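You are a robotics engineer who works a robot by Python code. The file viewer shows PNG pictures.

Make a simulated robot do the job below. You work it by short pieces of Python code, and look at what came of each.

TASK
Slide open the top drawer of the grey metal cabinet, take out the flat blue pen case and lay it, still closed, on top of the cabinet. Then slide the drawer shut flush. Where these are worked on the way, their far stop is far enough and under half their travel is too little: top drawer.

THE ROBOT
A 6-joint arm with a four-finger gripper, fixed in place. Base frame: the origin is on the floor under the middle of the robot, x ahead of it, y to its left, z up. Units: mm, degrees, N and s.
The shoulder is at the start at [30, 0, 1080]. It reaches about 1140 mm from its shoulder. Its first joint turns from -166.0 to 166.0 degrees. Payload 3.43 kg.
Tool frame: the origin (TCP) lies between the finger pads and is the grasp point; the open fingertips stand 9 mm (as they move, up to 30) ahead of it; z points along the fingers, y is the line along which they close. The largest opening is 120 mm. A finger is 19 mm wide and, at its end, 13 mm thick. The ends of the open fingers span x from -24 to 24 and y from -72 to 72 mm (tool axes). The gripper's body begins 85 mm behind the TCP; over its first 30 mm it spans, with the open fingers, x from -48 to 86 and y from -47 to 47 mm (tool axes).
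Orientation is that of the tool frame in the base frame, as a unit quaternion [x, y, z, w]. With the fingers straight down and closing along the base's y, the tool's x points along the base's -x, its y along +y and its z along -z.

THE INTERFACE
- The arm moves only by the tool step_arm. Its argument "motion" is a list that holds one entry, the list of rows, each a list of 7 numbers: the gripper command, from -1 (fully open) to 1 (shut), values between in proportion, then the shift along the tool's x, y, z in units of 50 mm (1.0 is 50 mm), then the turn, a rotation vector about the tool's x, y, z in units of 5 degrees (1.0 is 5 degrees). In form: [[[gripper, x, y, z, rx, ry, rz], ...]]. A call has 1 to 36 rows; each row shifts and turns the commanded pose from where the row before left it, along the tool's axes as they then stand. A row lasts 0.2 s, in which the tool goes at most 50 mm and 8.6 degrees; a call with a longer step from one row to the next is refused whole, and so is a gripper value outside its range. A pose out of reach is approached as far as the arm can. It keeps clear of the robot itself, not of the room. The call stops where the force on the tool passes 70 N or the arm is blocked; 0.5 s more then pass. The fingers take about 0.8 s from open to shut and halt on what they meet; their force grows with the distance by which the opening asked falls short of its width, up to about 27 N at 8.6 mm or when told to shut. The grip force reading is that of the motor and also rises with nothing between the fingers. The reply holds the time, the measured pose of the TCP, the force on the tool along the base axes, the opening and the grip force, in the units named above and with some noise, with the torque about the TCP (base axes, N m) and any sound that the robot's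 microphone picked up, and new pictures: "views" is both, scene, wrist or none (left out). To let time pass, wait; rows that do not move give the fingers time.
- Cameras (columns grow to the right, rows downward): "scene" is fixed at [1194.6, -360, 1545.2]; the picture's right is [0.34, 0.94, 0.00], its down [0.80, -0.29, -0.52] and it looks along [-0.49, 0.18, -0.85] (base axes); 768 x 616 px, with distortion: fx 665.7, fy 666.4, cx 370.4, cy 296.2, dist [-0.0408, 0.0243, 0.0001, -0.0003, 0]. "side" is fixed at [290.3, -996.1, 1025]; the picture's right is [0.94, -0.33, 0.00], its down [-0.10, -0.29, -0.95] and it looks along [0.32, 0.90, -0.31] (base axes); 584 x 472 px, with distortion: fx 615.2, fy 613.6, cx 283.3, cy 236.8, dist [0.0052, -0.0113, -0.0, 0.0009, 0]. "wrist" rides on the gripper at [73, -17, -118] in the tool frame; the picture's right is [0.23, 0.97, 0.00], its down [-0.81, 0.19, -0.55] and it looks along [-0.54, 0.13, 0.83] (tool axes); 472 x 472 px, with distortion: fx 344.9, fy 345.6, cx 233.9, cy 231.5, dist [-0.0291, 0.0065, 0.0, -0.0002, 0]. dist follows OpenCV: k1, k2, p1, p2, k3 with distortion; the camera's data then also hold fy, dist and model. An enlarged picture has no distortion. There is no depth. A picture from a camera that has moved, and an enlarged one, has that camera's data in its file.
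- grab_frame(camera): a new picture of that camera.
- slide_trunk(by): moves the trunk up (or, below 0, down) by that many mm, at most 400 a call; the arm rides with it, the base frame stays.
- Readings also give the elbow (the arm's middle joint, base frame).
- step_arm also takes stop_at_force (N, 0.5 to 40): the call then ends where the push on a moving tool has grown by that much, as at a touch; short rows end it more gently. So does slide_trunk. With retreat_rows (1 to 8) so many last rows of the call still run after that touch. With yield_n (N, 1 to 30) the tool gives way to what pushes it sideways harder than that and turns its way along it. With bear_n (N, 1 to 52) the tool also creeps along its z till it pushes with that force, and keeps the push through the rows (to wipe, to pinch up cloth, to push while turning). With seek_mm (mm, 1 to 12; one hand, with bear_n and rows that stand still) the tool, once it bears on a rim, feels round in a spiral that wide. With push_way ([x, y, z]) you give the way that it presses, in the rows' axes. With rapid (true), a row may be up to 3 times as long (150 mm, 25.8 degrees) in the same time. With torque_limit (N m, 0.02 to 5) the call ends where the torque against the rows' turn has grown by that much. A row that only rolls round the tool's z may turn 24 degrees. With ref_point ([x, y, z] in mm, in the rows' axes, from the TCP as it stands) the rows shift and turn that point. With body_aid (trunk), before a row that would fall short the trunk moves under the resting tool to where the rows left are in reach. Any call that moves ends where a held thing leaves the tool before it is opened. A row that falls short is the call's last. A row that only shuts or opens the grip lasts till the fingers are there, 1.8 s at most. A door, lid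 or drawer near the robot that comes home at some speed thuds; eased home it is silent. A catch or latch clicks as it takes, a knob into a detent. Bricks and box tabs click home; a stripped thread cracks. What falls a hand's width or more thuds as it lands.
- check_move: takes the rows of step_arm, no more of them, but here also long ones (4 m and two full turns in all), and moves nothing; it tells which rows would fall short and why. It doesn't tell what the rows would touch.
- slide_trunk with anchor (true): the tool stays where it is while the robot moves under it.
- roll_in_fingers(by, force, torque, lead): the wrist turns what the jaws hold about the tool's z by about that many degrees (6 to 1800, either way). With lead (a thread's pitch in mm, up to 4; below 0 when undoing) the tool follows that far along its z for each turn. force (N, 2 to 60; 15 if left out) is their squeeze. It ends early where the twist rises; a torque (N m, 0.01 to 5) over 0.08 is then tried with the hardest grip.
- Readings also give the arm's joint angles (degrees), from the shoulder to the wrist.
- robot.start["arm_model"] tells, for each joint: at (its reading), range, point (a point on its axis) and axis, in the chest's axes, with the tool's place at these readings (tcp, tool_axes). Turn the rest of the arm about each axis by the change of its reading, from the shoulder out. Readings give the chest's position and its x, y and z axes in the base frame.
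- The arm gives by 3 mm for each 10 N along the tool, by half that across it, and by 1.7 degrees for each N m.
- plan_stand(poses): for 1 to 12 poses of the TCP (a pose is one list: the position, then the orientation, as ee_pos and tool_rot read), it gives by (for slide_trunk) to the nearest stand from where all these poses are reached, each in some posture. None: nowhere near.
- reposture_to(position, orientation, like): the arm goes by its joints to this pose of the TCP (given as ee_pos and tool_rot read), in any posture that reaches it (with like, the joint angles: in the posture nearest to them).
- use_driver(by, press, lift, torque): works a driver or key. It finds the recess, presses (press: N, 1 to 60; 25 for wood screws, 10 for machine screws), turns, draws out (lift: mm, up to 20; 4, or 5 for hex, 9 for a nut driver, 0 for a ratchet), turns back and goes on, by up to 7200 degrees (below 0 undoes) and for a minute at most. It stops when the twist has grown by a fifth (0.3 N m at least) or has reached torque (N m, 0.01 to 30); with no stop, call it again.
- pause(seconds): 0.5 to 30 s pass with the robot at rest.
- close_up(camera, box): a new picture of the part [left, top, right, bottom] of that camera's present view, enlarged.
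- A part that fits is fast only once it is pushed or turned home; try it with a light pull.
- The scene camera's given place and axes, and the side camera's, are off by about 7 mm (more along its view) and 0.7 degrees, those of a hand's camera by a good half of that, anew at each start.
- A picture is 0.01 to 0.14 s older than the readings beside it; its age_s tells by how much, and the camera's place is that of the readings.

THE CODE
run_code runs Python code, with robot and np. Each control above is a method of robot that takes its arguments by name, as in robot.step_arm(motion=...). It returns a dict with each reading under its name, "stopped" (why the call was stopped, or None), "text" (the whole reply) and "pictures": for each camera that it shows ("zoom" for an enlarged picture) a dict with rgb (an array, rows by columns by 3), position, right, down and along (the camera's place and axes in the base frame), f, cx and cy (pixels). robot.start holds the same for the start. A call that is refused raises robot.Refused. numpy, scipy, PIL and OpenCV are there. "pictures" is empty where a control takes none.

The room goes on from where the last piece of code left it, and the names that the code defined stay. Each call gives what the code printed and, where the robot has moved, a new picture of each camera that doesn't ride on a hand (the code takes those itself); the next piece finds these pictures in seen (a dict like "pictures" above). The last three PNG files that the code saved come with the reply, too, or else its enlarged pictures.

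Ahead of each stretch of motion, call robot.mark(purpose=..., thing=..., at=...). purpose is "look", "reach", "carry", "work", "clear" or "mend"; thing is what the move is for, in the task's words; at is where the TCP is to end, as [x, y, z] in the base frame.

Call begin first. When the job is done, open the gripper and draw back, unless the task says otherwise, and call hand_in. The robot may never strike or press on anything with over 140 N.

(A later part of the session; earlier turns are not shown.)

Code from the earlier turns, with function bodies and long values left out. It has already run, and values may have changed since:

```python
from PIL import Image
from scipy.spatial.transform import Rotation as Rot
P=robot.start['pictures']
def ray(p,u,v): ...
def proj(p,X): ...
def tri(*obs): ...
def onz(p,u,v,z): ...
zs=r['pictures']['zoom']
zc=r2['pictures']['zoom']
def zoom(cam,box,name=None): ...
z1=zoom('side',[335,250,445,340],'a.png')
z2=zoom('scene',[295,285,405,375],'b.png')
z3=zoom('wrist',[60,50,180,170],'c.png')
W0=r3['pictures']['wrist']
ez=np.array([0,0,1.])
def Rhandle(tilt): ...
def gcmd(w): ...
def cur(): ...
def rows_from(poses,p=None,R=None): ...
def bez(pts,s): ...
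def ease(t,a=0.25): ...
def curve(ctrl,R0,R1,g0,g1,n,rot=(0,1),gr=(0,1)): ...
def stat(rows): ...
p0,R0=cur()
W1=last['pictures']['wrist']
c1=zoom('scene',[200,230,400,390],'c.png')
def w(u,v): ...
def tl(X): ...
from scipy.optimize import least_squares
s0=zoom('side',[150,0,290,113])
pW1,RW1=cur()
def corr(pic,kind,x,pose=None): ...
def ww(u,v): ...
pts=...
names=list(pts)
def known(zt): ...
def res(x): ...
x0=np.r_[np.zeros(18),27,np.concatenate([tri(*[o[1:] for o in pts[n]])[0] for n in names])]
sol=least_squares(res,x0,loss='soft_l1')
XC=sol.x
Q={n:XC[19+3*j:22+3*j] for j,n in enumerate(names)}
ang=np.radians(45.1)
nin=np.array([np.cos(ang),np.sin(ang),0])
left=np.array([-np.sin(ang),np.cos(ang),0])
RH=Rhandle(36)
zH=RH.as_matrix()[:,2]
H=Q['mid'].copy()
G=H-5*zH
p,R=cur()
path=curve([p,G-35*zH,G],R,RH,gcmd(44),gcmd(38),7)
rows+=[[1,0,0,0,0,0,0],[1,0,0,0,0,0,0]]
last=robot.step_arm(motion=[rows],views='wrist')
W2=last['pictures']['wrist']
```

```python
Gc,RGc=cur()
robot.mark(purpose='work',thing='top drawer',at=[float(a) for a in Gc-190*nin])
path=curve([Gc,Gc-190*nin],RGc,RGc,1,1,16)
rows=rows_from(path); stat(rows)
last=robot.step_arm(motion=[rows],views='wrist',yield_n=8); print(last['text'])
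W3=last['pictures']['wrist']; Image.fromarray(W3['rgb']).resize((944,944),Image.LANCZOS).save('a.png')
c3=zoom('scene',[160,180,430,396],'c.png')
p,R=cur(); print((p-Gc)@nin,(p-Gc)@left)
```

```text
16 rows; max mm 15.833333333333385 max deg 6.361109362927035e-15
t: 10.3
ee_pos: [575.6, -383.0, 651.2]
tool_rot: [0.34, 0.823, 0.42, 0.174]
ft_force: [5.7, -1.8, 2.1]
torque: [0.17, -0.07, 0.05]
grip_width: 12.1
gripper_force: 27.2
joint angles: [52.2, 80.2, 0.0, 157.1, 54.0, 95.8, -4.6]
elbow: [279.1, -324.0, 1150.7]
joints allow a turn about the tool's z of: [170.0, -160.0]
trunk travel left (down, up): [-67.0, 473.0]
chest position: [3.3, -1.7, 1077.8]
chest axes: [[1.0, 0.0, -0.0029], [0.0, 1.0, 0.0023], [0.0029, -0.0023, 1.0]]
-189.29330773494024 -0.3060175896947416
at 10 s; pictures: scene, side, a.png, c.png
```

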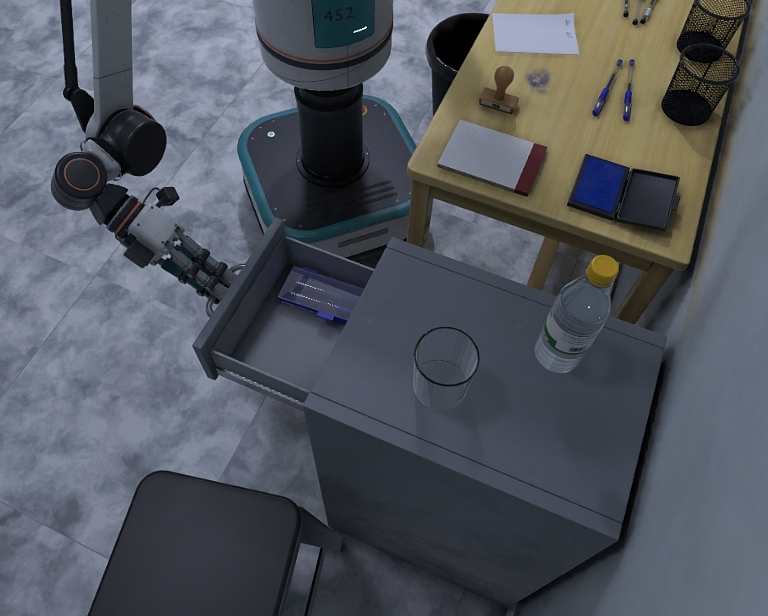

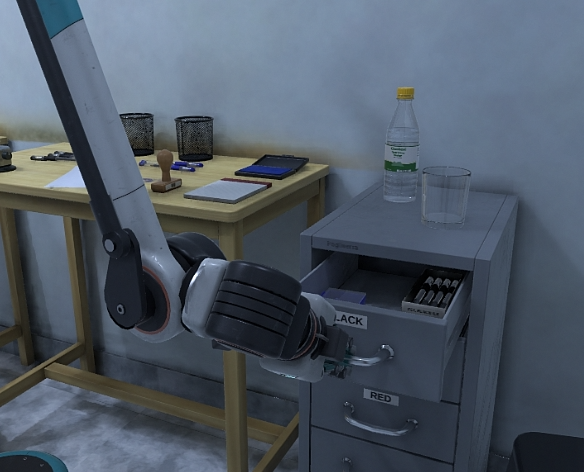

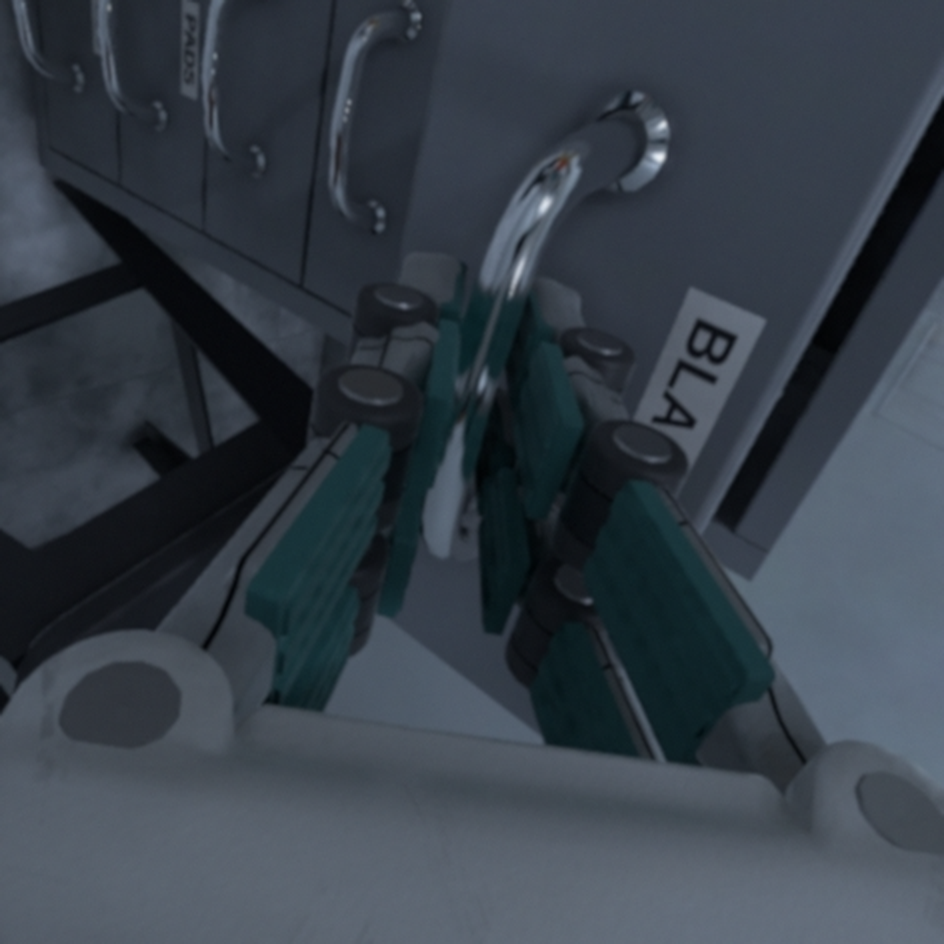

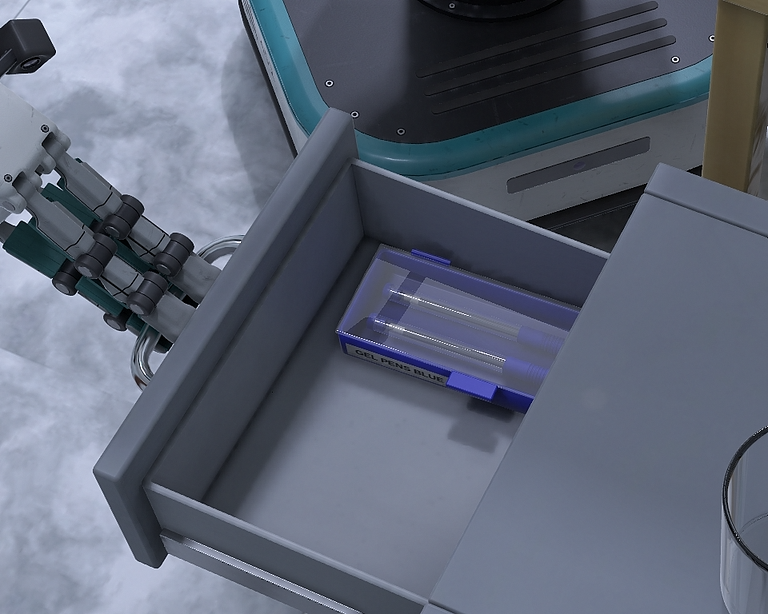

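```python
p,R=cur()
robot.mark(purpose='work',thing='top drawer',at=[float(a) for a in p-100*nin])
path=curve([p,p-100*nin-0.8*left],R,R,1,1,14)
rows=rows_from(path); stat(rows)
last=robot.step_arm(motion=[rows],views='wrist',yield_n=8,stop_at_force=9); print(last['text'])
c4=zoom('scene',[140,180,410,396],'c.png')
s4=zoom('side',[270,220,490,400],'b.png')
p,R=cur(); print((p-Gc)@nin,(p-Gc)@left)
```

```text
14 rows; max mm 9.524114280838294 max deg 0.0
t: 15.1
ee_pos: [505.0, -453.5, 650.7]
tool_rot: [0.34, 0.823, 0.42, 0.174]
ft_force: [1.8, 3.4, 2.5]
torque: [0.13, -0.11, -0.16]
grip_width: 12.1
gripper_force: 27.0
joint angles: [60.5, 81.4, 0.0, 154.1, 53.1, 102.5, -9.5]
elbow: [233.7, -359.3, 1140.0]
joints allow a turn about the tool's z of: [180.0, -160.0]
trunk travel left (down, up): [-67.0, 473.0]
chest position: [2.2, -2.5, 1078.4]
chest axes: [[1.0, 0.0, -0.0023], [0.0, 1.0, 0.0022], [0.0023, -0.0022, 1.0]]
-289.06579918443447 -0.06117077918999264
at 15 s; pictures: scene, side, c.png, b.png
```

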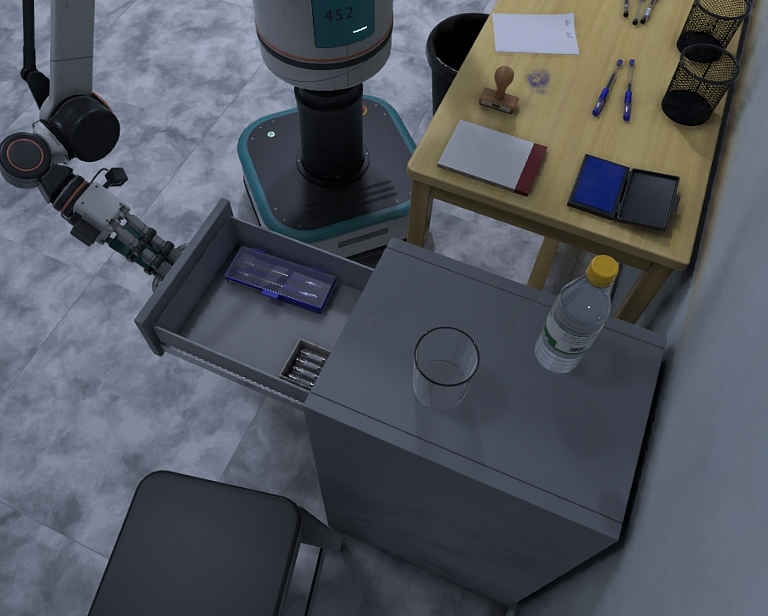

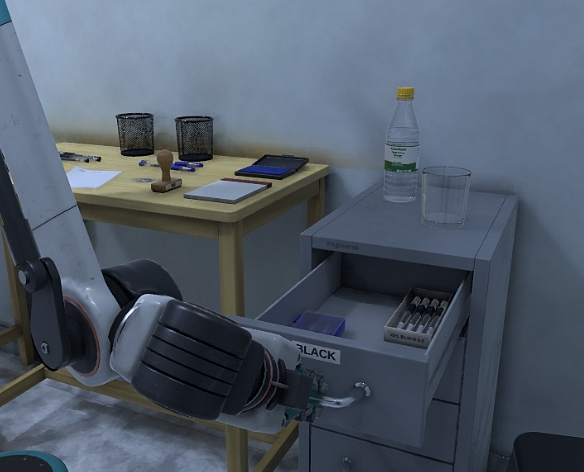

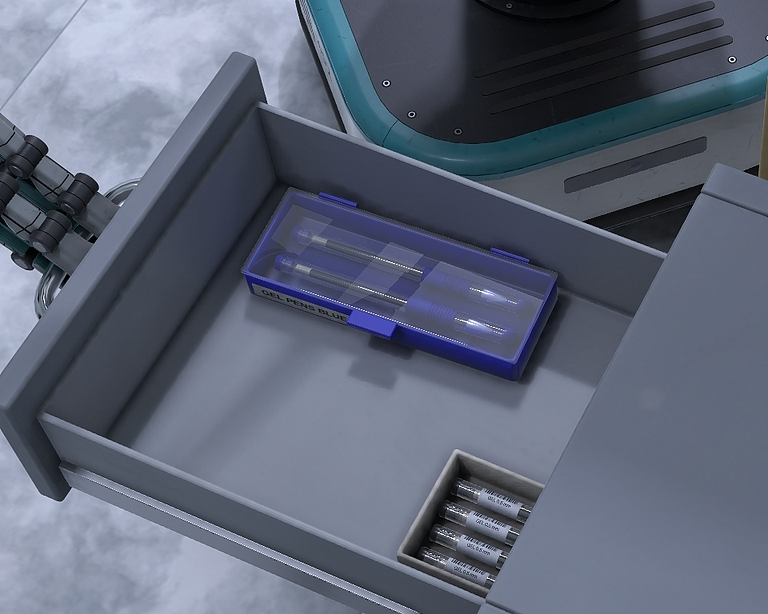

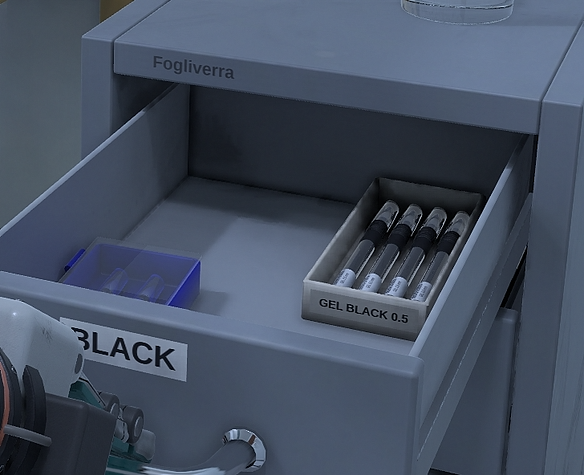

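```python
Go,RGo=cur()
c5=zoom('scene',[215,215,350,323],'a.png')
s5=zoom('side',[270,275,370,356],'b.png')
```

```text
at 15 s; pictures: a.png, b.png
```

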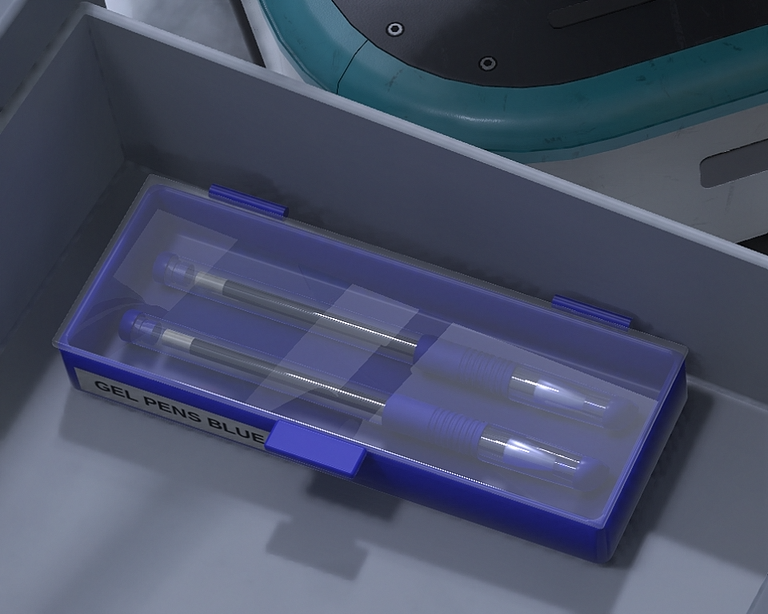

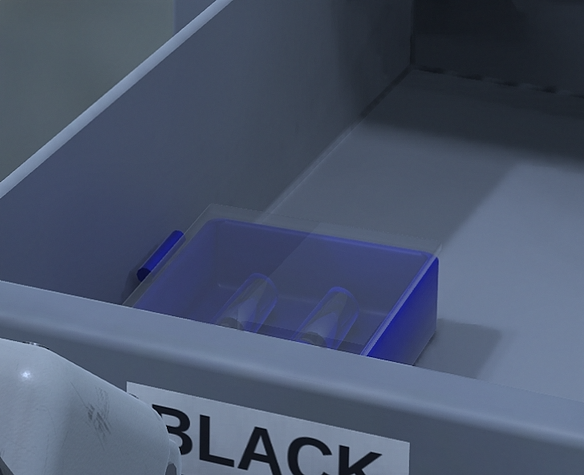

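```python
C=lambda pic:corr(pic,'scene',XC); S=lambda pic:corr(pic,'side',XC); Wc=lambda pic:corr(pic,'wrist',XC)
O=Q['FL']*[1,1,0]
def cab(X): return np.array([(X-O)@nin,(X-O)@left,X[2]])
def uncab(a): return O+a[0]*nin+a[1]*left+a[2]*ez
def show(n,*o):
    X,e=tri(*o); print(n,X,cab(X),e); return X
show('case BL top',(C(c5),688,346),(S(s5),211,204))
show('case BR top',(C(c5),602,529),(S(s5),442,243))
show('case BR bot',(C(c5),605,563),(S(s5),437,333))
show('hinge back',(C(c5),631,323),(S(s5),179,236))
show('hinge front',(C(c5),553,300),(S(s5),143,273))
show('box FL top',(C(c4),456,450),(S(s4),303,280))
show('front TR',(C(c4),0,402),(S(s4),421,372))
show('rwall front top',(C(c4),42,415),(S(s4),416,356))
for z in (625,630,635):
    print(z,[cab(onz(C(c5),*uv,z)) for uv in [(150,174),(688,346),(602,529),(52,346)]])
```

```text
case BL top [ 616.19 -196.21  625.19] [-77.68 -44.21 625.19] [0.1, 0.1]
case BR top [ 663.93 -238.16  624.08] [ -73.69 -107.64  624.08] [0.6, 0.6]
case BR bot [ 661.88 -238.51  599.71] [ -75.39 -106.43  599.71] [0.6, 0.6]
hinge back [ 602.17 -208.82  623.91] [-96.5  -43.18 623.91] [0.2, 0.2]
hinge front [ 585.95 -226.98  623.93] [-120.82  -44.5   623.93] [0.5, 0.5]
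box FL top [ 703.23 -285.31  622.9 ] [ -79.35 -168.75  622.9 ] [0.7, 0.7]
front TR [ 634.38 -500.91  694.08] [-280.67 -272.17  694.08] [1.3, 1.3]
rwall front top [ 645.25 -482.44  689.12] [-259.91 -266.84  689.12] [0.2, 0.2]
625 [array([-249.04,  -54.4 ,  625.  ]), array([-77.77, -43.99, 625.  ]), array([ -73.27, -108.72,  625.  ]), array([-244.34, -118.78,  625.  ])]
630 [array([-246.49,  -57.2 ,  630.  ]), array([-76.16, -46.85, 630.  ]), array([ -71.69, -111.22,  630.  ]), array([-241.81, -121.22,  630.  ])]
635 [array([-243.95,  -60.  ,  635.  ]), array([-74.56, -49.7 , 635.  ]), array([ -70.11, -113.72,  635.  ]), array([-239.29, -123.66,  635.  ])]
at 15 s; pictures: none, as the robot has not moved
```

```python
print('wall inner top',[cab(onz(C(c5),*uv,689)) for uv in [(92,14),(430,147),(766,281)]])
print('wall outer top',[cab(onz(C(c5),*uv,689)) for uv in [(92,3),(430,131),(766,263)]])
print('floor edge',[cab(onz(C(c5),*uv,600)) for uv in [(124,161),(700,379),(766,404)]])
print('side wall top',[cab(onz(S(s5),*uv,689)) for uv in [(0,197),(231,0),(0,183),(217,0)]])
print('side floor edge',[cab(onz(S(s5),*uv,600)) for uv in [(412,66),(270,208)]])
print('tab',[cab(onz(C(c5),*uv,625)) for uv in [(281,420),(366,448),(353,475),(265,447)]])
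print('hinges',[cab(onz(C(c5),*uv,625)) for uv in [(211,185),(289,207),(556,295),(635,319)]])
print('front panel top',[cab(onz(C(c4),*uv,695)) for uv in [(234,51),(255,59),(0,402),(20,385)]])
def tplane(pic,uv,ax,val,pp,RR):
    o,d=ray(pic,*uv); o=RR.inv().apply(o-pp); d=RR.inv().apply(d); return o+d*(val-o[ax])/d[ax]
for n,uv in dict(tip_in=(592,293),tip_out=(645,305),dk_c=(677,362),dk_o=(712,376),mk_c=(745,461),mk_o=(787,482),l_tip_in=(392,246),l_tip_out=(331,236),l_dk_c=(308,275),l_dk_o=(267,272),l_mk_c=(252,357),l_mk_o=(198,358)).items():
    print(n,tplane(Wc(W1),(uv[0]/2-.25,uv[1]/2-.25),0,24.3,pW1,RW1))
for n,uv in dict(dk=(292,260),mk=(216,207),ldk=(214,298),lmk=(146,247),tipo=(355,305),tipi=(346,314)).items():
    print(n,tplane(C(c1),uv,0,-24.5,pW1,RW1))
print('bottle',cab(show('cap',(S(P['side']),405.5,88),(C(zc),597,81))))
```

```text
wall inner top [array([-259.13,  -48.58,  689.  ]), array([-150.55,  -50.59,  689.  ]), array([-47.08, -53.03, 689.  ])]
wall outer top [array([-261.13,  -45.17,  689.  ]), array([-153.09,  -45.74,  689.  ]), array([-49.57, -47.71, 689.  ])]
floor edge [array([-271.43,  -39.42,  600.  ]), array([-77.57, -38.7 , 600.  ]), array([-56.23, -38.63, 600.  ])]
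side wall top [array([-221.04,  -54.55,  689.  ]), array([-90.35, -55.06, 689.  ]), array([-214.33,  -51.22,  689.  ]), array([-91.79, -51.81, 689.  ])]
side floor edge [array([ 89.87, -39.45, 600.  ]), array([-23.13, -38.89, 600.  ])]
tab [array([-172.25, -113.87,  625.  ]), array([-145.84, -112.24,  625.  ]), array([-144.95, -121.61,  625.  ]), array([-172.01, -123.62,  625.  ])]
hinges [array([-230.64,  -50.51,  625.  ]), array([-205.83,  -48.05,  625.  ]), array([-120.27,  -43.75,  625.  ]), array([-95.74, -41.87, 625.  ])]
front panel top [array([-290.15,  -23.3 ,  695.  ]), array([-276.19,  -23.47,  695.  ]), array([-280.38, -271.08,  695.  ]), array([-276.76, -258.54,  695.  ])]
tip_in [24.3  21.77 23.12]
tip_out [24.3  34.27 23.55]
dk_c [24.3  34.2  -5.46]
dk_o [24.3  40.41 -8.36]
mk_c [ 24.3   36.47 -38.  ]
mk_o [ 24.3   41.88 -41.61]
l_tip_in [ 24.3  -22.73  23.12]
l_tip_out [ 24.3  -35.24  20.45]
l_dk_c [ 24.3  -35.18  -3.76]
l_dk_o [ 24.3  -41.72  -6.57]
l_mk_c [ 24.3  -36.05 -37.82]
l_mk_o [ 24.3  -42.21 -41.1 ]
dk [-24.5   37.09  -6.05]
mk [-24.5   35.17 -40.07]
ldk [-24.5  -33.26  -7.05]
lmk [-24.5  -31.59 -40.65]
tipo [-24.5   37.97  23.12]
tipi [-24.5   26.89  25.06]
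cap [902.2   28.2  933.87] [283.17 -88.4  933.87] [1.0, 1.0]
bottle [283.17 -88.4  933.87]
at 15 s; pictures: none, as the robot has not moved
```

```python
def Rdown(yaw):
    a=Rot.from_euler('z',yaw,degrees=True); x=-a.apply(nin); z=-ez; y=np.cross(z,x)
    return Rot.from_matrix(np.c_[x,y,z])
RC=Rdown(3.45); print(RC.as_matrix()[:,1]@left)
print('wall top',[(z,cab(onz(C(c5),430,147,z))[1].round(1),cab(onz(S(s5),231,0,z))[1].round(1)) for z in (665,670,675)])
p,R=cur(); zt=R.as_matrix()[:,2]
back=p-40*zt
pathA=[(p,R,gcmd(38))]+curve([p,back],R,R,gcmd(38),gcmd(38),4)
hover=uncab([-203,-111,690])
pathB=curve([back,back-35*zt+[0,0,90],uncab([-203,-111,850]),hover],R,RC,gcmd(38),gcmd(82),18,rot=(0.0,0.92),gr=(0.2,0.8))
def grip_pts(wd):
    out=[]
    for x in (-24,24):
        for s in (-1,1):
            for y,z in ((0,25),(13,25),(21,-5),(22,-40)): out.append([x,s*(wd/2+y),z])
    for x in (-75,105):
        for y in (-47,47):
            for z in (-85,-140): out.append([x,y,z])
    return np.array(out,float)
def boxd(c,lo,hi): return np.linalg.norm(np.maximum(0,np.maximum(np.array(lo)-c,c-np.array(hi))),axis=1).min()
for q,S_,g in pathB:
    c=np.array([cab(a) for a in q+S_.apply(grip_pts((1-g)*60))])
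    print(cab(q),[round(boxd(c,*b)) for b in [([-290,-273,585],[-272,-23,696]),([-342,-210,638],[-290,-85,655]),([0,-298,0],[416,0,719]),([-272,-39,590],[0,-33,672])]])
stat(rows_from(pathB,back,R))
ext=pathA+pathB+[(uncab([-203,-141,640]),RC,0),(uncab([-203,-112,622]),RC,0),(uncab([-203,-112,790]),RC,0),(uncab([69,-76,790]),Rdown(0),0),(uncab([69,-76,740]),Rdown(0),0)]
print(robot.check_move(motion=[rows_from(ext)])['text'])
```

```text
0.9981876932544915
wall top [(665, np.float64(-36.0), np.float64(-31.4)), (670, np.float64(-39.1), np.float64(-36.4)), (675, np.float64(-42.1), np.float64(-41.3))]
[-371.4  -147.03  676.61] [42, 20, 332, 104]
[-372.78 -146.93  684.06] [42, 21, 332, 105]
[-373.6  -146.52  696.63] [43, 25, 331, 107]
[-371.52 -145.4   714.11] [46, 34, 327, 109]
[-363.72 -143.14  734.59] [52, 47, 319, 111]
[-350.66 -140.04  752.84] [56, 59, 305, 112]
[-333.78 -136.38  767.53] [53, 68, 288, 112]
[-314.2  -132.34  778.24] [50, 78, 270, 111]
[-292.81 -128.07  784.46] [54, 85, 251, 109]
[-270.59 -123.75  785.41] [48, 88, 231, 104]
[-248.99 -119.61  780.08] [44, 86, 211, 95]
[-230.22 -116.07  767.98] [37, 82, 194, 80]
[-216.37 -113.47  750.28] [35, 77, 183, 59]
[-208.03 -111.93  729.93] [40, 74, 168, 38]
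[-204.46 -111.27  712.65] [40, 69, 149, 23]
[-203.27 -111.05  700.09] [42, 65, 142, 17]
[-203.02 -111.    692.52] [41, 63, 138, 17]
[-203. -111.  690.] [41, 63, 137, 17]
18 rows; max mm 22.679391104105473 max deg 8.43301363556877
every row is in reach
at 15 s; pictures: scene, side
```

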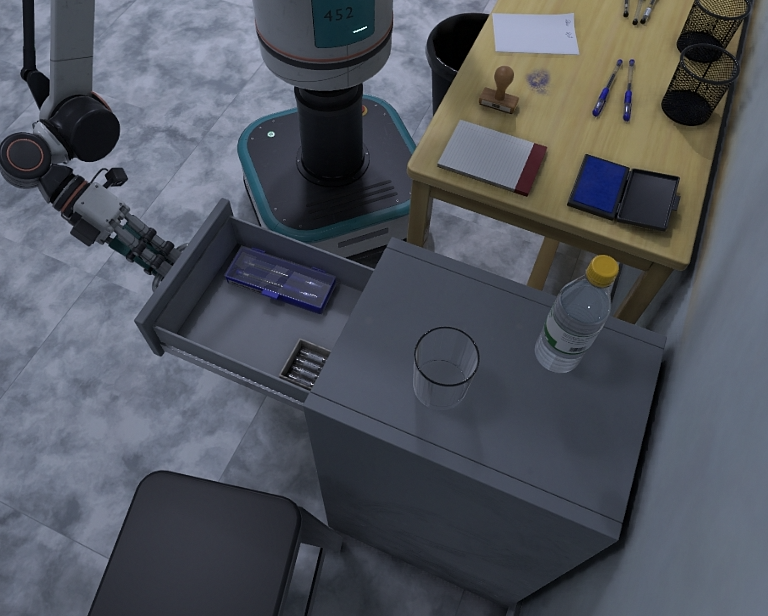

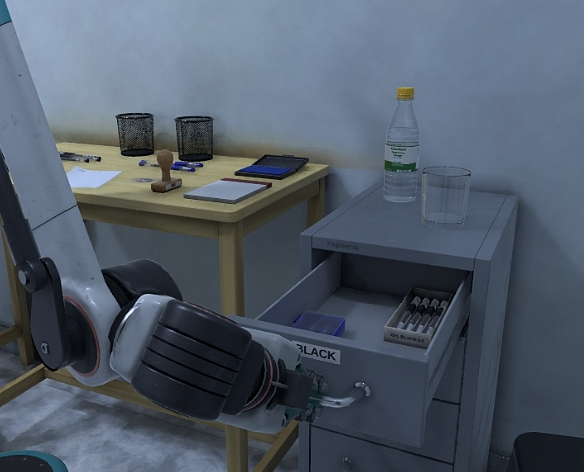

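```python
robot.mark(purpose='clear',thing='handle of the top drawer',at=[float(a) for a in back])
last=robot.step_arm(motion=[rows_from(pathA)]); print(last['text'])
assert last['stopped'] is None
p,R=cur()
hover=uncab([-203,-111,682])
pathB=curve([p,p-35*zt+[0,0,90],uncab([-203,-111,850]),hover],R,RC,gcmd(38),gcmd(82),20,rot=(0.0,0.88),gr=(0.2,0.75))
rows=rows_from(pathB); stat(rows)
robot.mark(purpose='reach',thing='flat blue pen case',at=[float(a) for a in uncab([-203,-111,645])])
last=robot.step_arm(motion=[rows],views='wrist'); print(last['text'])
W5=last['pictures']['wrist']; Image.fromarray(W5['rgb']).resize((944,944),Image.LANCZOS).save('a.png')
c6=zoom('scene',[190,190,370,334],'c.png')
print(cab(cur()[0]))
```

```text
t: 17.3
ee_pos: [481.7, -477.1, 673.7]
tool_rot: [0.34, 0.823, 0.42, 0.173]
ft_force: [-0.5, 0.4, -0.2]
torque: [0.06, 0.02, 0.02]
grip_width: 38.0
gripper_force: 0.1
joint angles: [63.1, 79.2, 0.0, 152.0, 52.7, 104.6, -11.1]
elbow: [213.4, -362.3, 1158.3]
joints allow a turn about the tool's z of: [180.0, -160.0]
trunk travel left (down, up): [-67.0, 473.0]
chest position: [1.9, -2.9, 1078.4]
chest axes: [[1.0, 0.0001, -0.002], [-0.0001, 1.0, 0.0026], [0.002, -0.0026, 1.0]]
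20 rows; max mm 20.74545375333577 max deg 7.93353715573909
t: 21.5
ee_pos: [575.7, -331.6, 682.5]
tool_rot: [-0.411, 0.912, -0.001, 0.0]
ft_force: [-0.3, 0.2, 0.3]
torque: [0.0, 0.02, 0.02]
grip_width: 81.9
gripper_force: 0.2
joint angles: [31.3, 62.0, 0.0, 154.4, -0.1, 89.7, -79.7]
elbow: [346.3, -191.5, 1275.7]
joints allow a turn about the tool's z of: [250.0, -90.0]
trunk travel left (down, up): [-67.0, 473.0]
chest position: [4.0, -0.3, 1079.0]
chest axes: [[1.0, 0.0001, -0.0033], [-0.0001, 1.0, 0.0012], [0.0033, -0.0012, 1.0]]
[-202.16 -111.09  682.5 ]
at 22 s; pictures: scene, side, a.png, c.png
```

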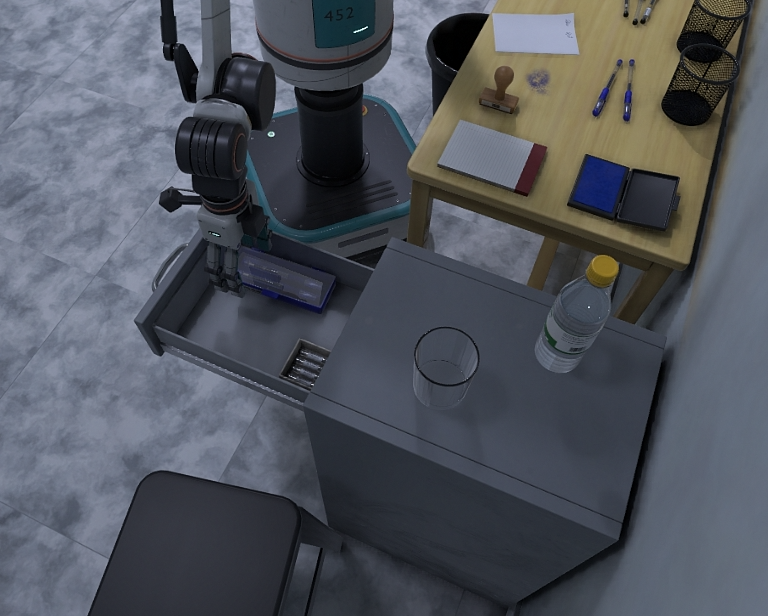

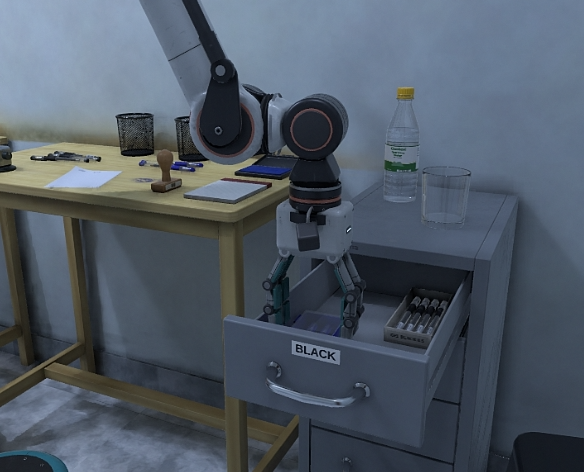

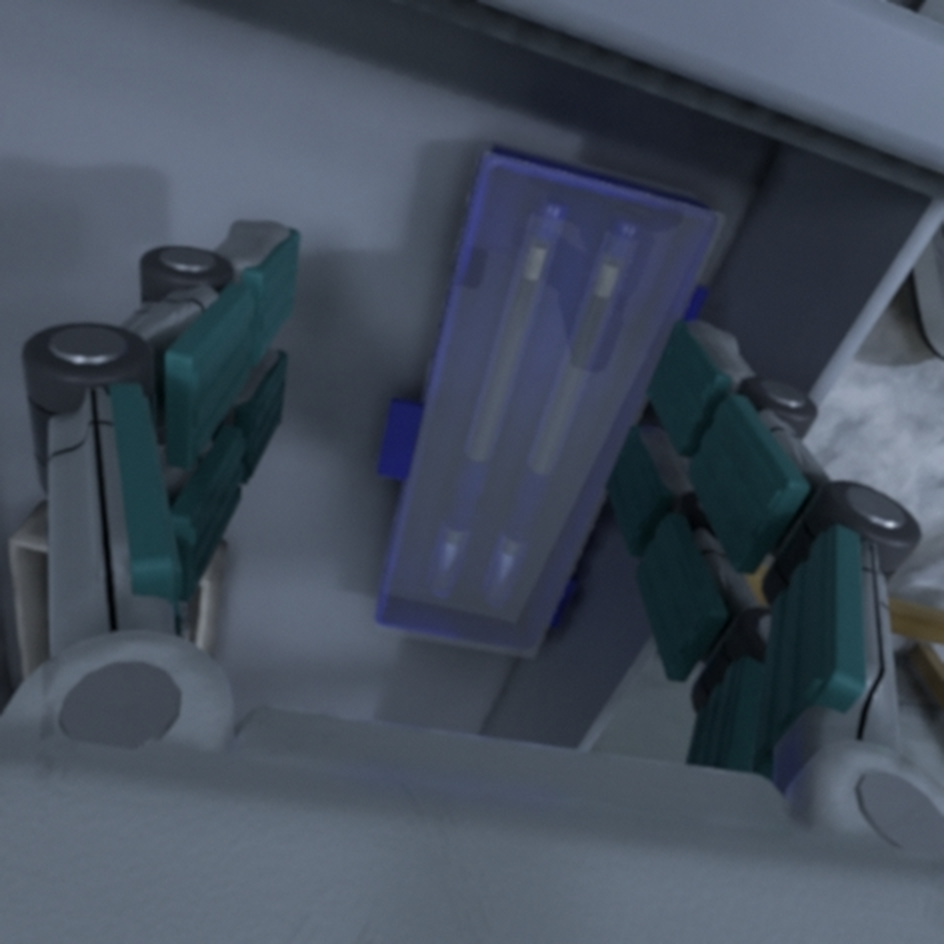

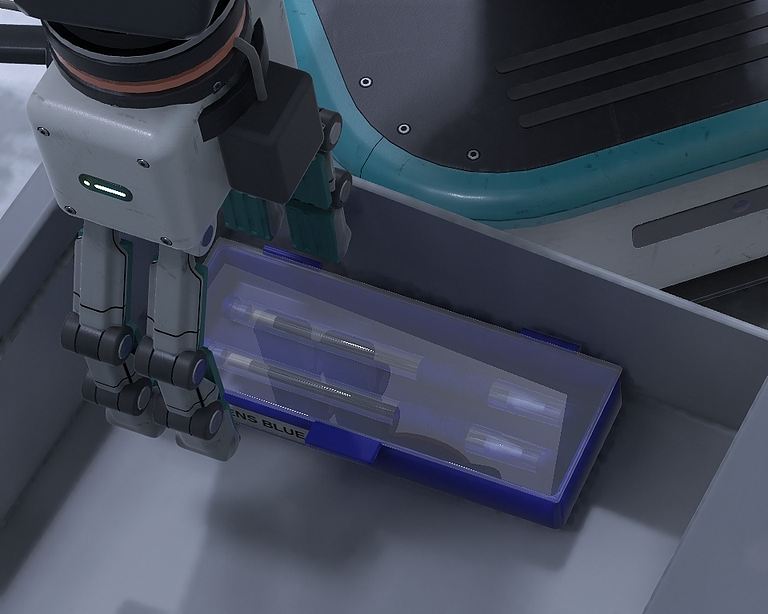

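```python
p,R=cur()
def w5(u,v): return (Wc(W5),u/2-.25,v/2-.25)
for n,a,b in [('FR',(484,151),(52,346)),('FL',(724,213),(150,174)),('BL',(535,658),(688,346)),('BR',(373,628),(602,529)),('tabF',(392,399),(265,447)),('tabB',(378,474),(353,475)),('floorcorner',(777,143),(124,161)),('walltop',(932,199),(92,14))]:
    X=show(n,w5(*a),(C(c5),*b)); print('    tool',tl(X), cab(onz(*w5(*a),625)))
for n,uv in dict(tip_in=(680,323),tip_out=(735,337),dk_o=(817,412),mk_o=(920,537),l_tip_in=(299,231)).items():
    print(n,tplane(Wc(W5),(uv[0]/2-.25,uv[1]/2-.25),0,24.3,p,R))
```

```text
FR [ 550.86 -366.88  624.29] [-244.68 -118.4   624.29] [0.0, 0.0]
    tool [42.83 -4.66 58.25] [-244.77 -118.42  625.  ]
FL [ 503.68 -325.32  625.99] [-248.54  -55.65  625.99] [0.6, 0.6]
    tool [42.95 58.22 56.44] [-248.57  -55.89  625.  ]
BL [ 616.7  -196.64  625.27] [-77.62 -44.87 625.27] [0.6, 0.6]
    tool [-128.31   58.78   57.02] [-77.7  -45.45 625.  ]
BR [ 664.41 -238.8   623.48] [ -73.81 -108.43  623.48] [0.4, 0.4]
    tool [-128.33   -4.88   58.92] [ -75.74 -109.    625.  ]
tabF [ 606.03 -319.36  625.06] [-172.07 -123.94  625.06] [0.3, 0.3]
    tool [-29.31 -14.51  57.45] [-172.2  -124.19  625.  ]
tabB [ 623.94 -298.77  625.42] [-144.85 -122.09  625.42] [0.3, 0.3]
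    tool [-56.6  -14.29  57.06] [-144.7  -122.32  625.  ]
floorcorner [ 483.02 -330.32  609.14] [-266.68  -44.54  609.14] [0.0, 0.0]
    tool [60.37 70.41 73.28] [-267.12  -51.46  625.  ]
walltop [ 477.44 -327.48  671.79] [-268.6   -38.59  671.79] [0.4, 0.4]
    tool [61.99 76.36 10.62] [-267.29   -7.15  625.  ]
tip_in [24.3  44.13 21.89]
tip_out [24.3  57.18 21.25]
dk_o [ 24.3   63.01 -10.16]
mk_o [ 24.3   62.78 -46.43]
l_tip_in [ 24.3  -40.46  24.05]
at 22 s; pictures: none, as the robot has not moved
```

```python
p,R=cur()
g82=gcmd(82)
zsq=[678,673,668,663,658,654,651,649]+list(np.arange(648,641.9,-1))
path=[(uncab([-203,-111-min(2,0.5*(i+1)),z]),RC,g82) for i,z in enumerate(zsq)]
rows=rows_from(path); stat(rows)
robot.mark(purpose='reach',thing='flat blue pen case',at=[float(a) for a in uncab([-203,-113,645])])
last=robot.step_arm(motion=[rows],views='wrist',stop_at_force=2.5); print(last['text'])
W6=last['pictures']['wrist']; Image.fromarray(W6['rgb']).resize((944,944),Image.LANCZOS).save('a.png')
print(cab(cur()[0]))
```

```text
15 rows; max mm 5.0249378105604485 max deg 0.11889368525241309
t: 24.2
ee_pos: [576.2, -333.2, 648.6]
tool_rot: [-0.411, 0.912, 0.0, -0.001]
ft_force: [-0.1, 0.2, -0.2]
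torque: [0.0, 0.0, 0.03]
grip_width: 81.9
gripper_force: 0.0
joint angles: [31.5, 66.5, 0.0, 156.1, -0.1, 89.8, -79.9]
elbow: [355.6, -199.4, 1244.8]
joints allow a turn about the tool's z of: [250.0, -90.0]
trunk travel left (down, up): [-67.0, 473.0]
chest position: [4.0, -0.3, 1079.0]
chest axes: [[1.0, 0.0, -0.0033], [0.0, 1.0, 0.0012], [0.0033, -0.0012, 1.0]]
stopped in row 11: the force on the tool changed by as much as was asked; the commanded pose now lies on the row's line, as far along as the tool got
[-202.94 -112.58  648.6 ]
at 24 s; pictures: scene, side, a.png
```

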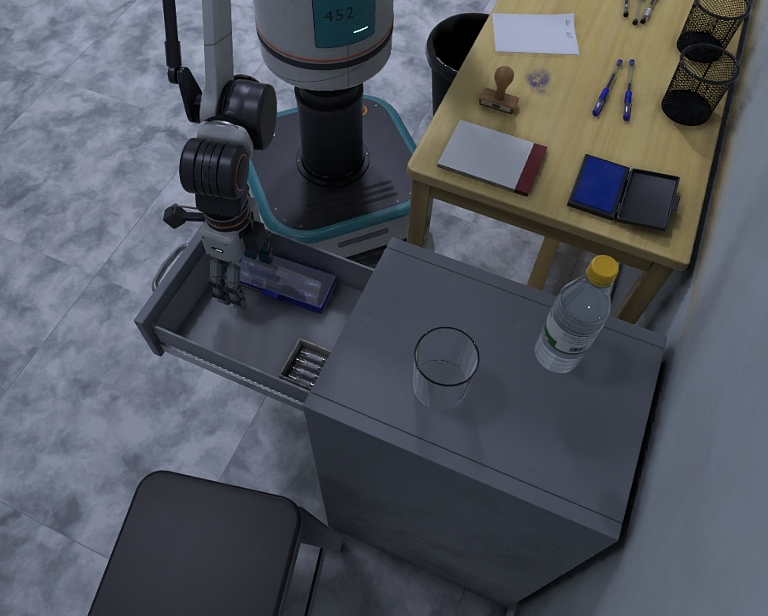

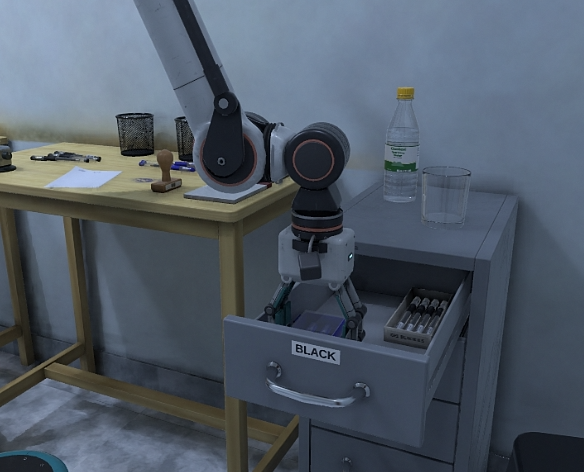

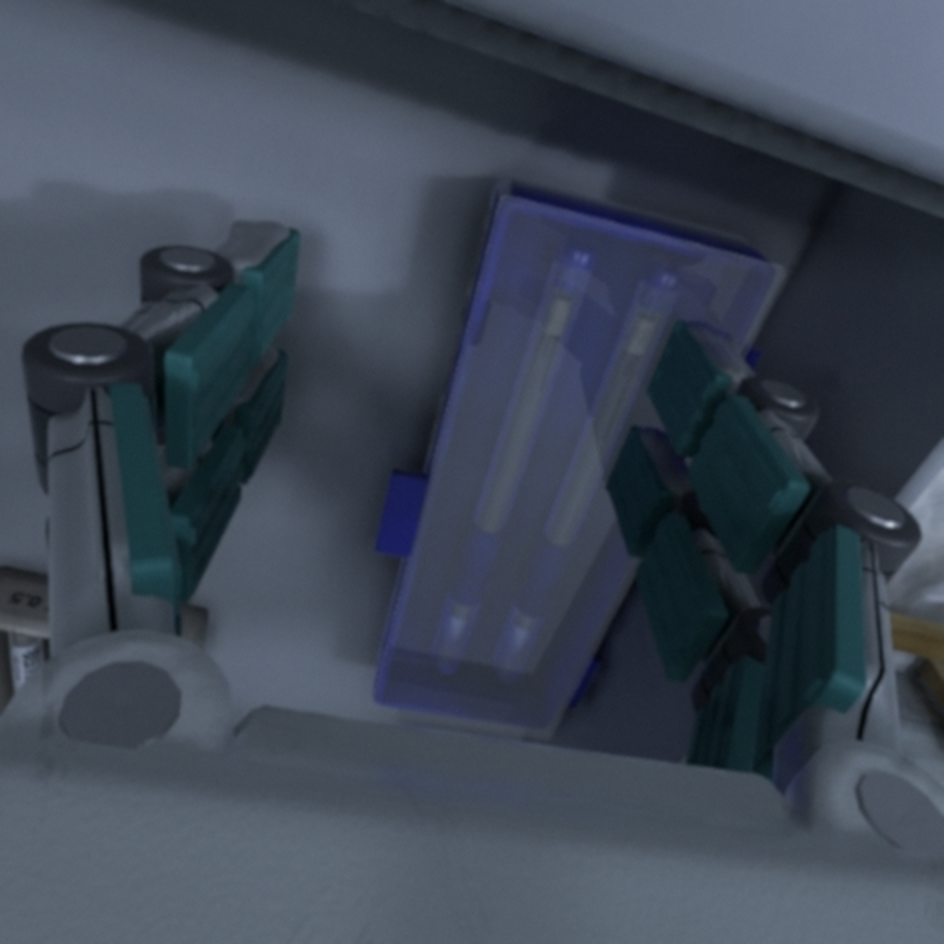

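```python
p,R=cur()
rows=[[g82,0,0,0.6/50,0,0,0],[g82,0,0,0,0,0,0],[g82,0,0,0,0,0,0]]+[[g82,0,-d/50,0,0,0,0] for d in (2,4,6,6,6,4,2)]
robot.mark(purpose='work',thing='flat blue pen case (slide it off the drawer wall)',at=[float(a) for a in p+R.apply([0,-30,0])])
last=robot.step_arm(motion=[rows],views='wrist',bear_n=4); print(last['text'])
W7=last['pictures']['wrist']; Image.fromarray(W7['rgb']).resize((944,944),Image.LANCZOS).save('a.png')
c7=zoom('scene',[180,210,360,354],'c.png')
print(cab(cur()[0]))
```

```text
t: 26.6
ee_pos: [598.7, -352.8, 648.1]
tool_rot: [-0.41, 0.912, 0.001, -0.002]
ft_force: [-0.1, 1.8, 4.5]
torque: [0.19, 0.15, 0.0]
grip_width: 82.8
gripper_force: 1.8
joint angles: [31.9, 68.4, 0.0, 151.9, 0.0, 90.2, -80.3]
elbow: [359.6, -202.8, 1231.7]
joints allow a turn about the tool's z of: [250.0, -90.0]
trunk travel left (down, up): [-67.0, 473.0]
chest position: [3.7, -0.2, 1079.1]
chest axes: [[1.0, 0.0, -0.0031], [0.0, 1.0, 0.0011], [0.0031, -0.0011, 1.0]]
[-200.94 -142.35  648.1 ]
at 27 s; pictures: scene, side, a.png, c.png
```

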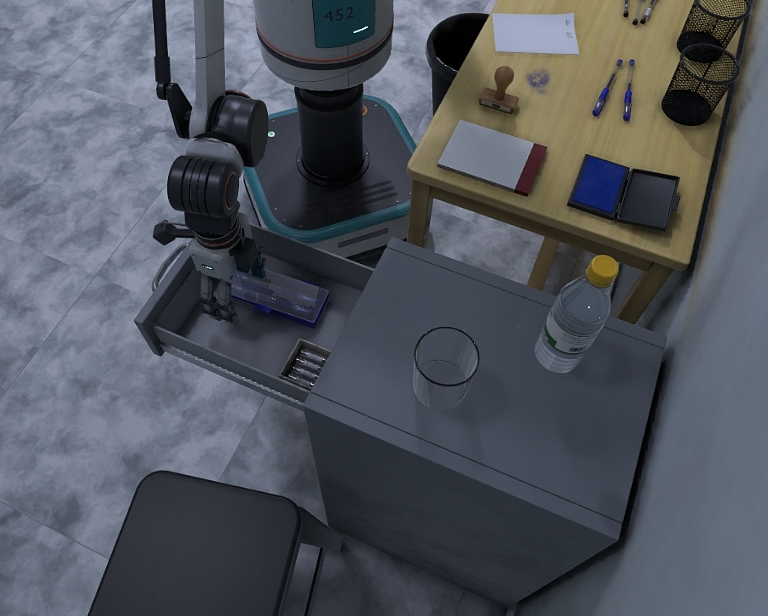

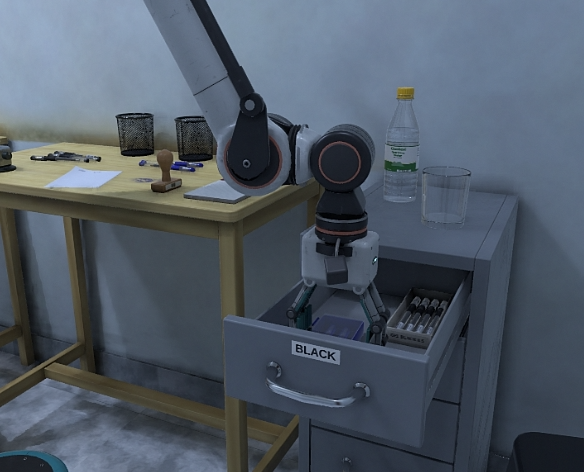

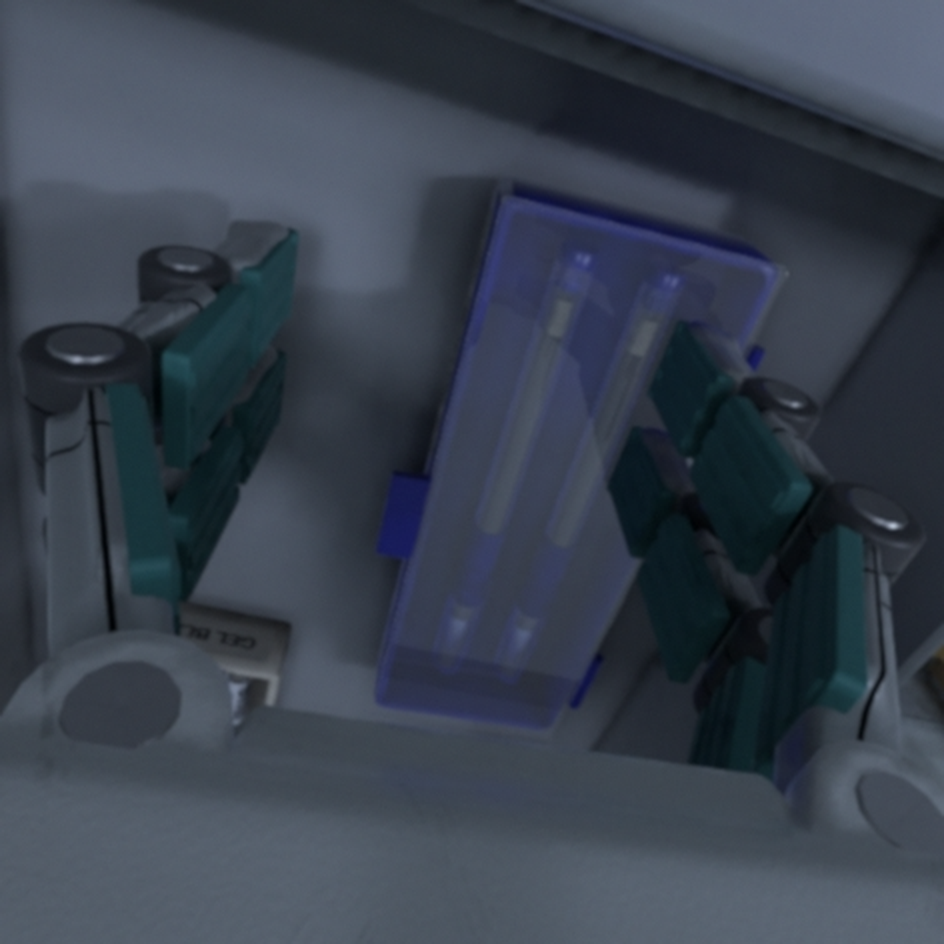

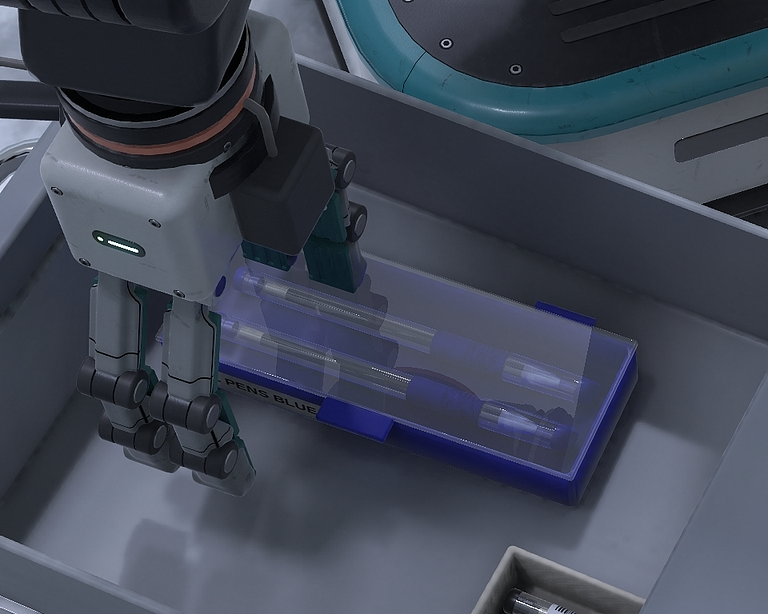

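```python
p,R=cur()
for n,a in [('FR',(500,183)),('FL',(790,269)),('BR',(373,709)),('tabF',(394,472))]: print(n,tl(onz(Wc(W7),a[0]/2-.25,a[1]/2-.25,625)))
for n,a in [('BL',(638,343)),('BR',(573,479)),('tabF',(316,421))]: print(n,tl(onz(C(c7),*a,625)))
yv=RC.as_matrix()[:,1]
seq=[(0,3.5),(5,6),(15,6.5),(24,6),(28,3.5),(28.5,-2),(28.5,-9),(28.5,-15),(28.5,-18.5)]
path=[(p+yv*a+ez*b,RC,g82) for a,b in seq]
rows=rows_from(path,p-0.8*ez,RC); stat(rows)
robot.mark(purpose='reach',thing='flat blue pen case',at=[float(a) for a in path[-1][0]])
last=robot.step_arm(motion=[rows],views='wrist',stop_at_force=10); print(last['text'])
W8=last['pictures']['wrist']; Image.fromarray(W8['rgb']).resize((944,944),Image.LANCZOS).save('a.png')
c8=zoom('scene',[180,210,360,354],'c.png')
print(cab(cur()[0]))
```

```text
FR [43.06 -3.71 23.21]
FL [40.86 61.42 23.43]
BR [-127.39   -2.27   22.73]
tabF [-30.91 -12.08  22.97]
BL [-129.67   61.42   22.95]
BR [-130.     -1.41   22.73]
tabF [-30.94 -12.75  22.97]
9 rows; max mm 10.012492197250356 max deg 0.0
t: 29.3
ee_pos: [577.6, -333.2, 628.3]
tool_rot: [-0.41, 0.912, -0.001, 0.0]
ft_force: [0.8, -0.2, -0.9]
torque: [-0.03, -0.01, 0.05]
grip_width: 82.2
gripper_force: 0.1
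joint angles: [31.4, 69.0, 0.0, 157.1, -0.1, 89.7, -79.9]
elbow: [359.5, -206.1, 1229.4]
joints allow a turn about the tool's z of: [250.0, -90.0]
trunk travel left (down, up): [-67.0, 473.0]
chest position: [4.1, -0.4, 1079.0]
chest axes: [[1.0, 0.0, -0.0034], [0.0, 1.0, 0.0013], [0.0034, -0.0013, 1.0]]
[-201.95 -113.57  628.3 ]
at 29 s; pictures: scene, side, a.png, c.png
```

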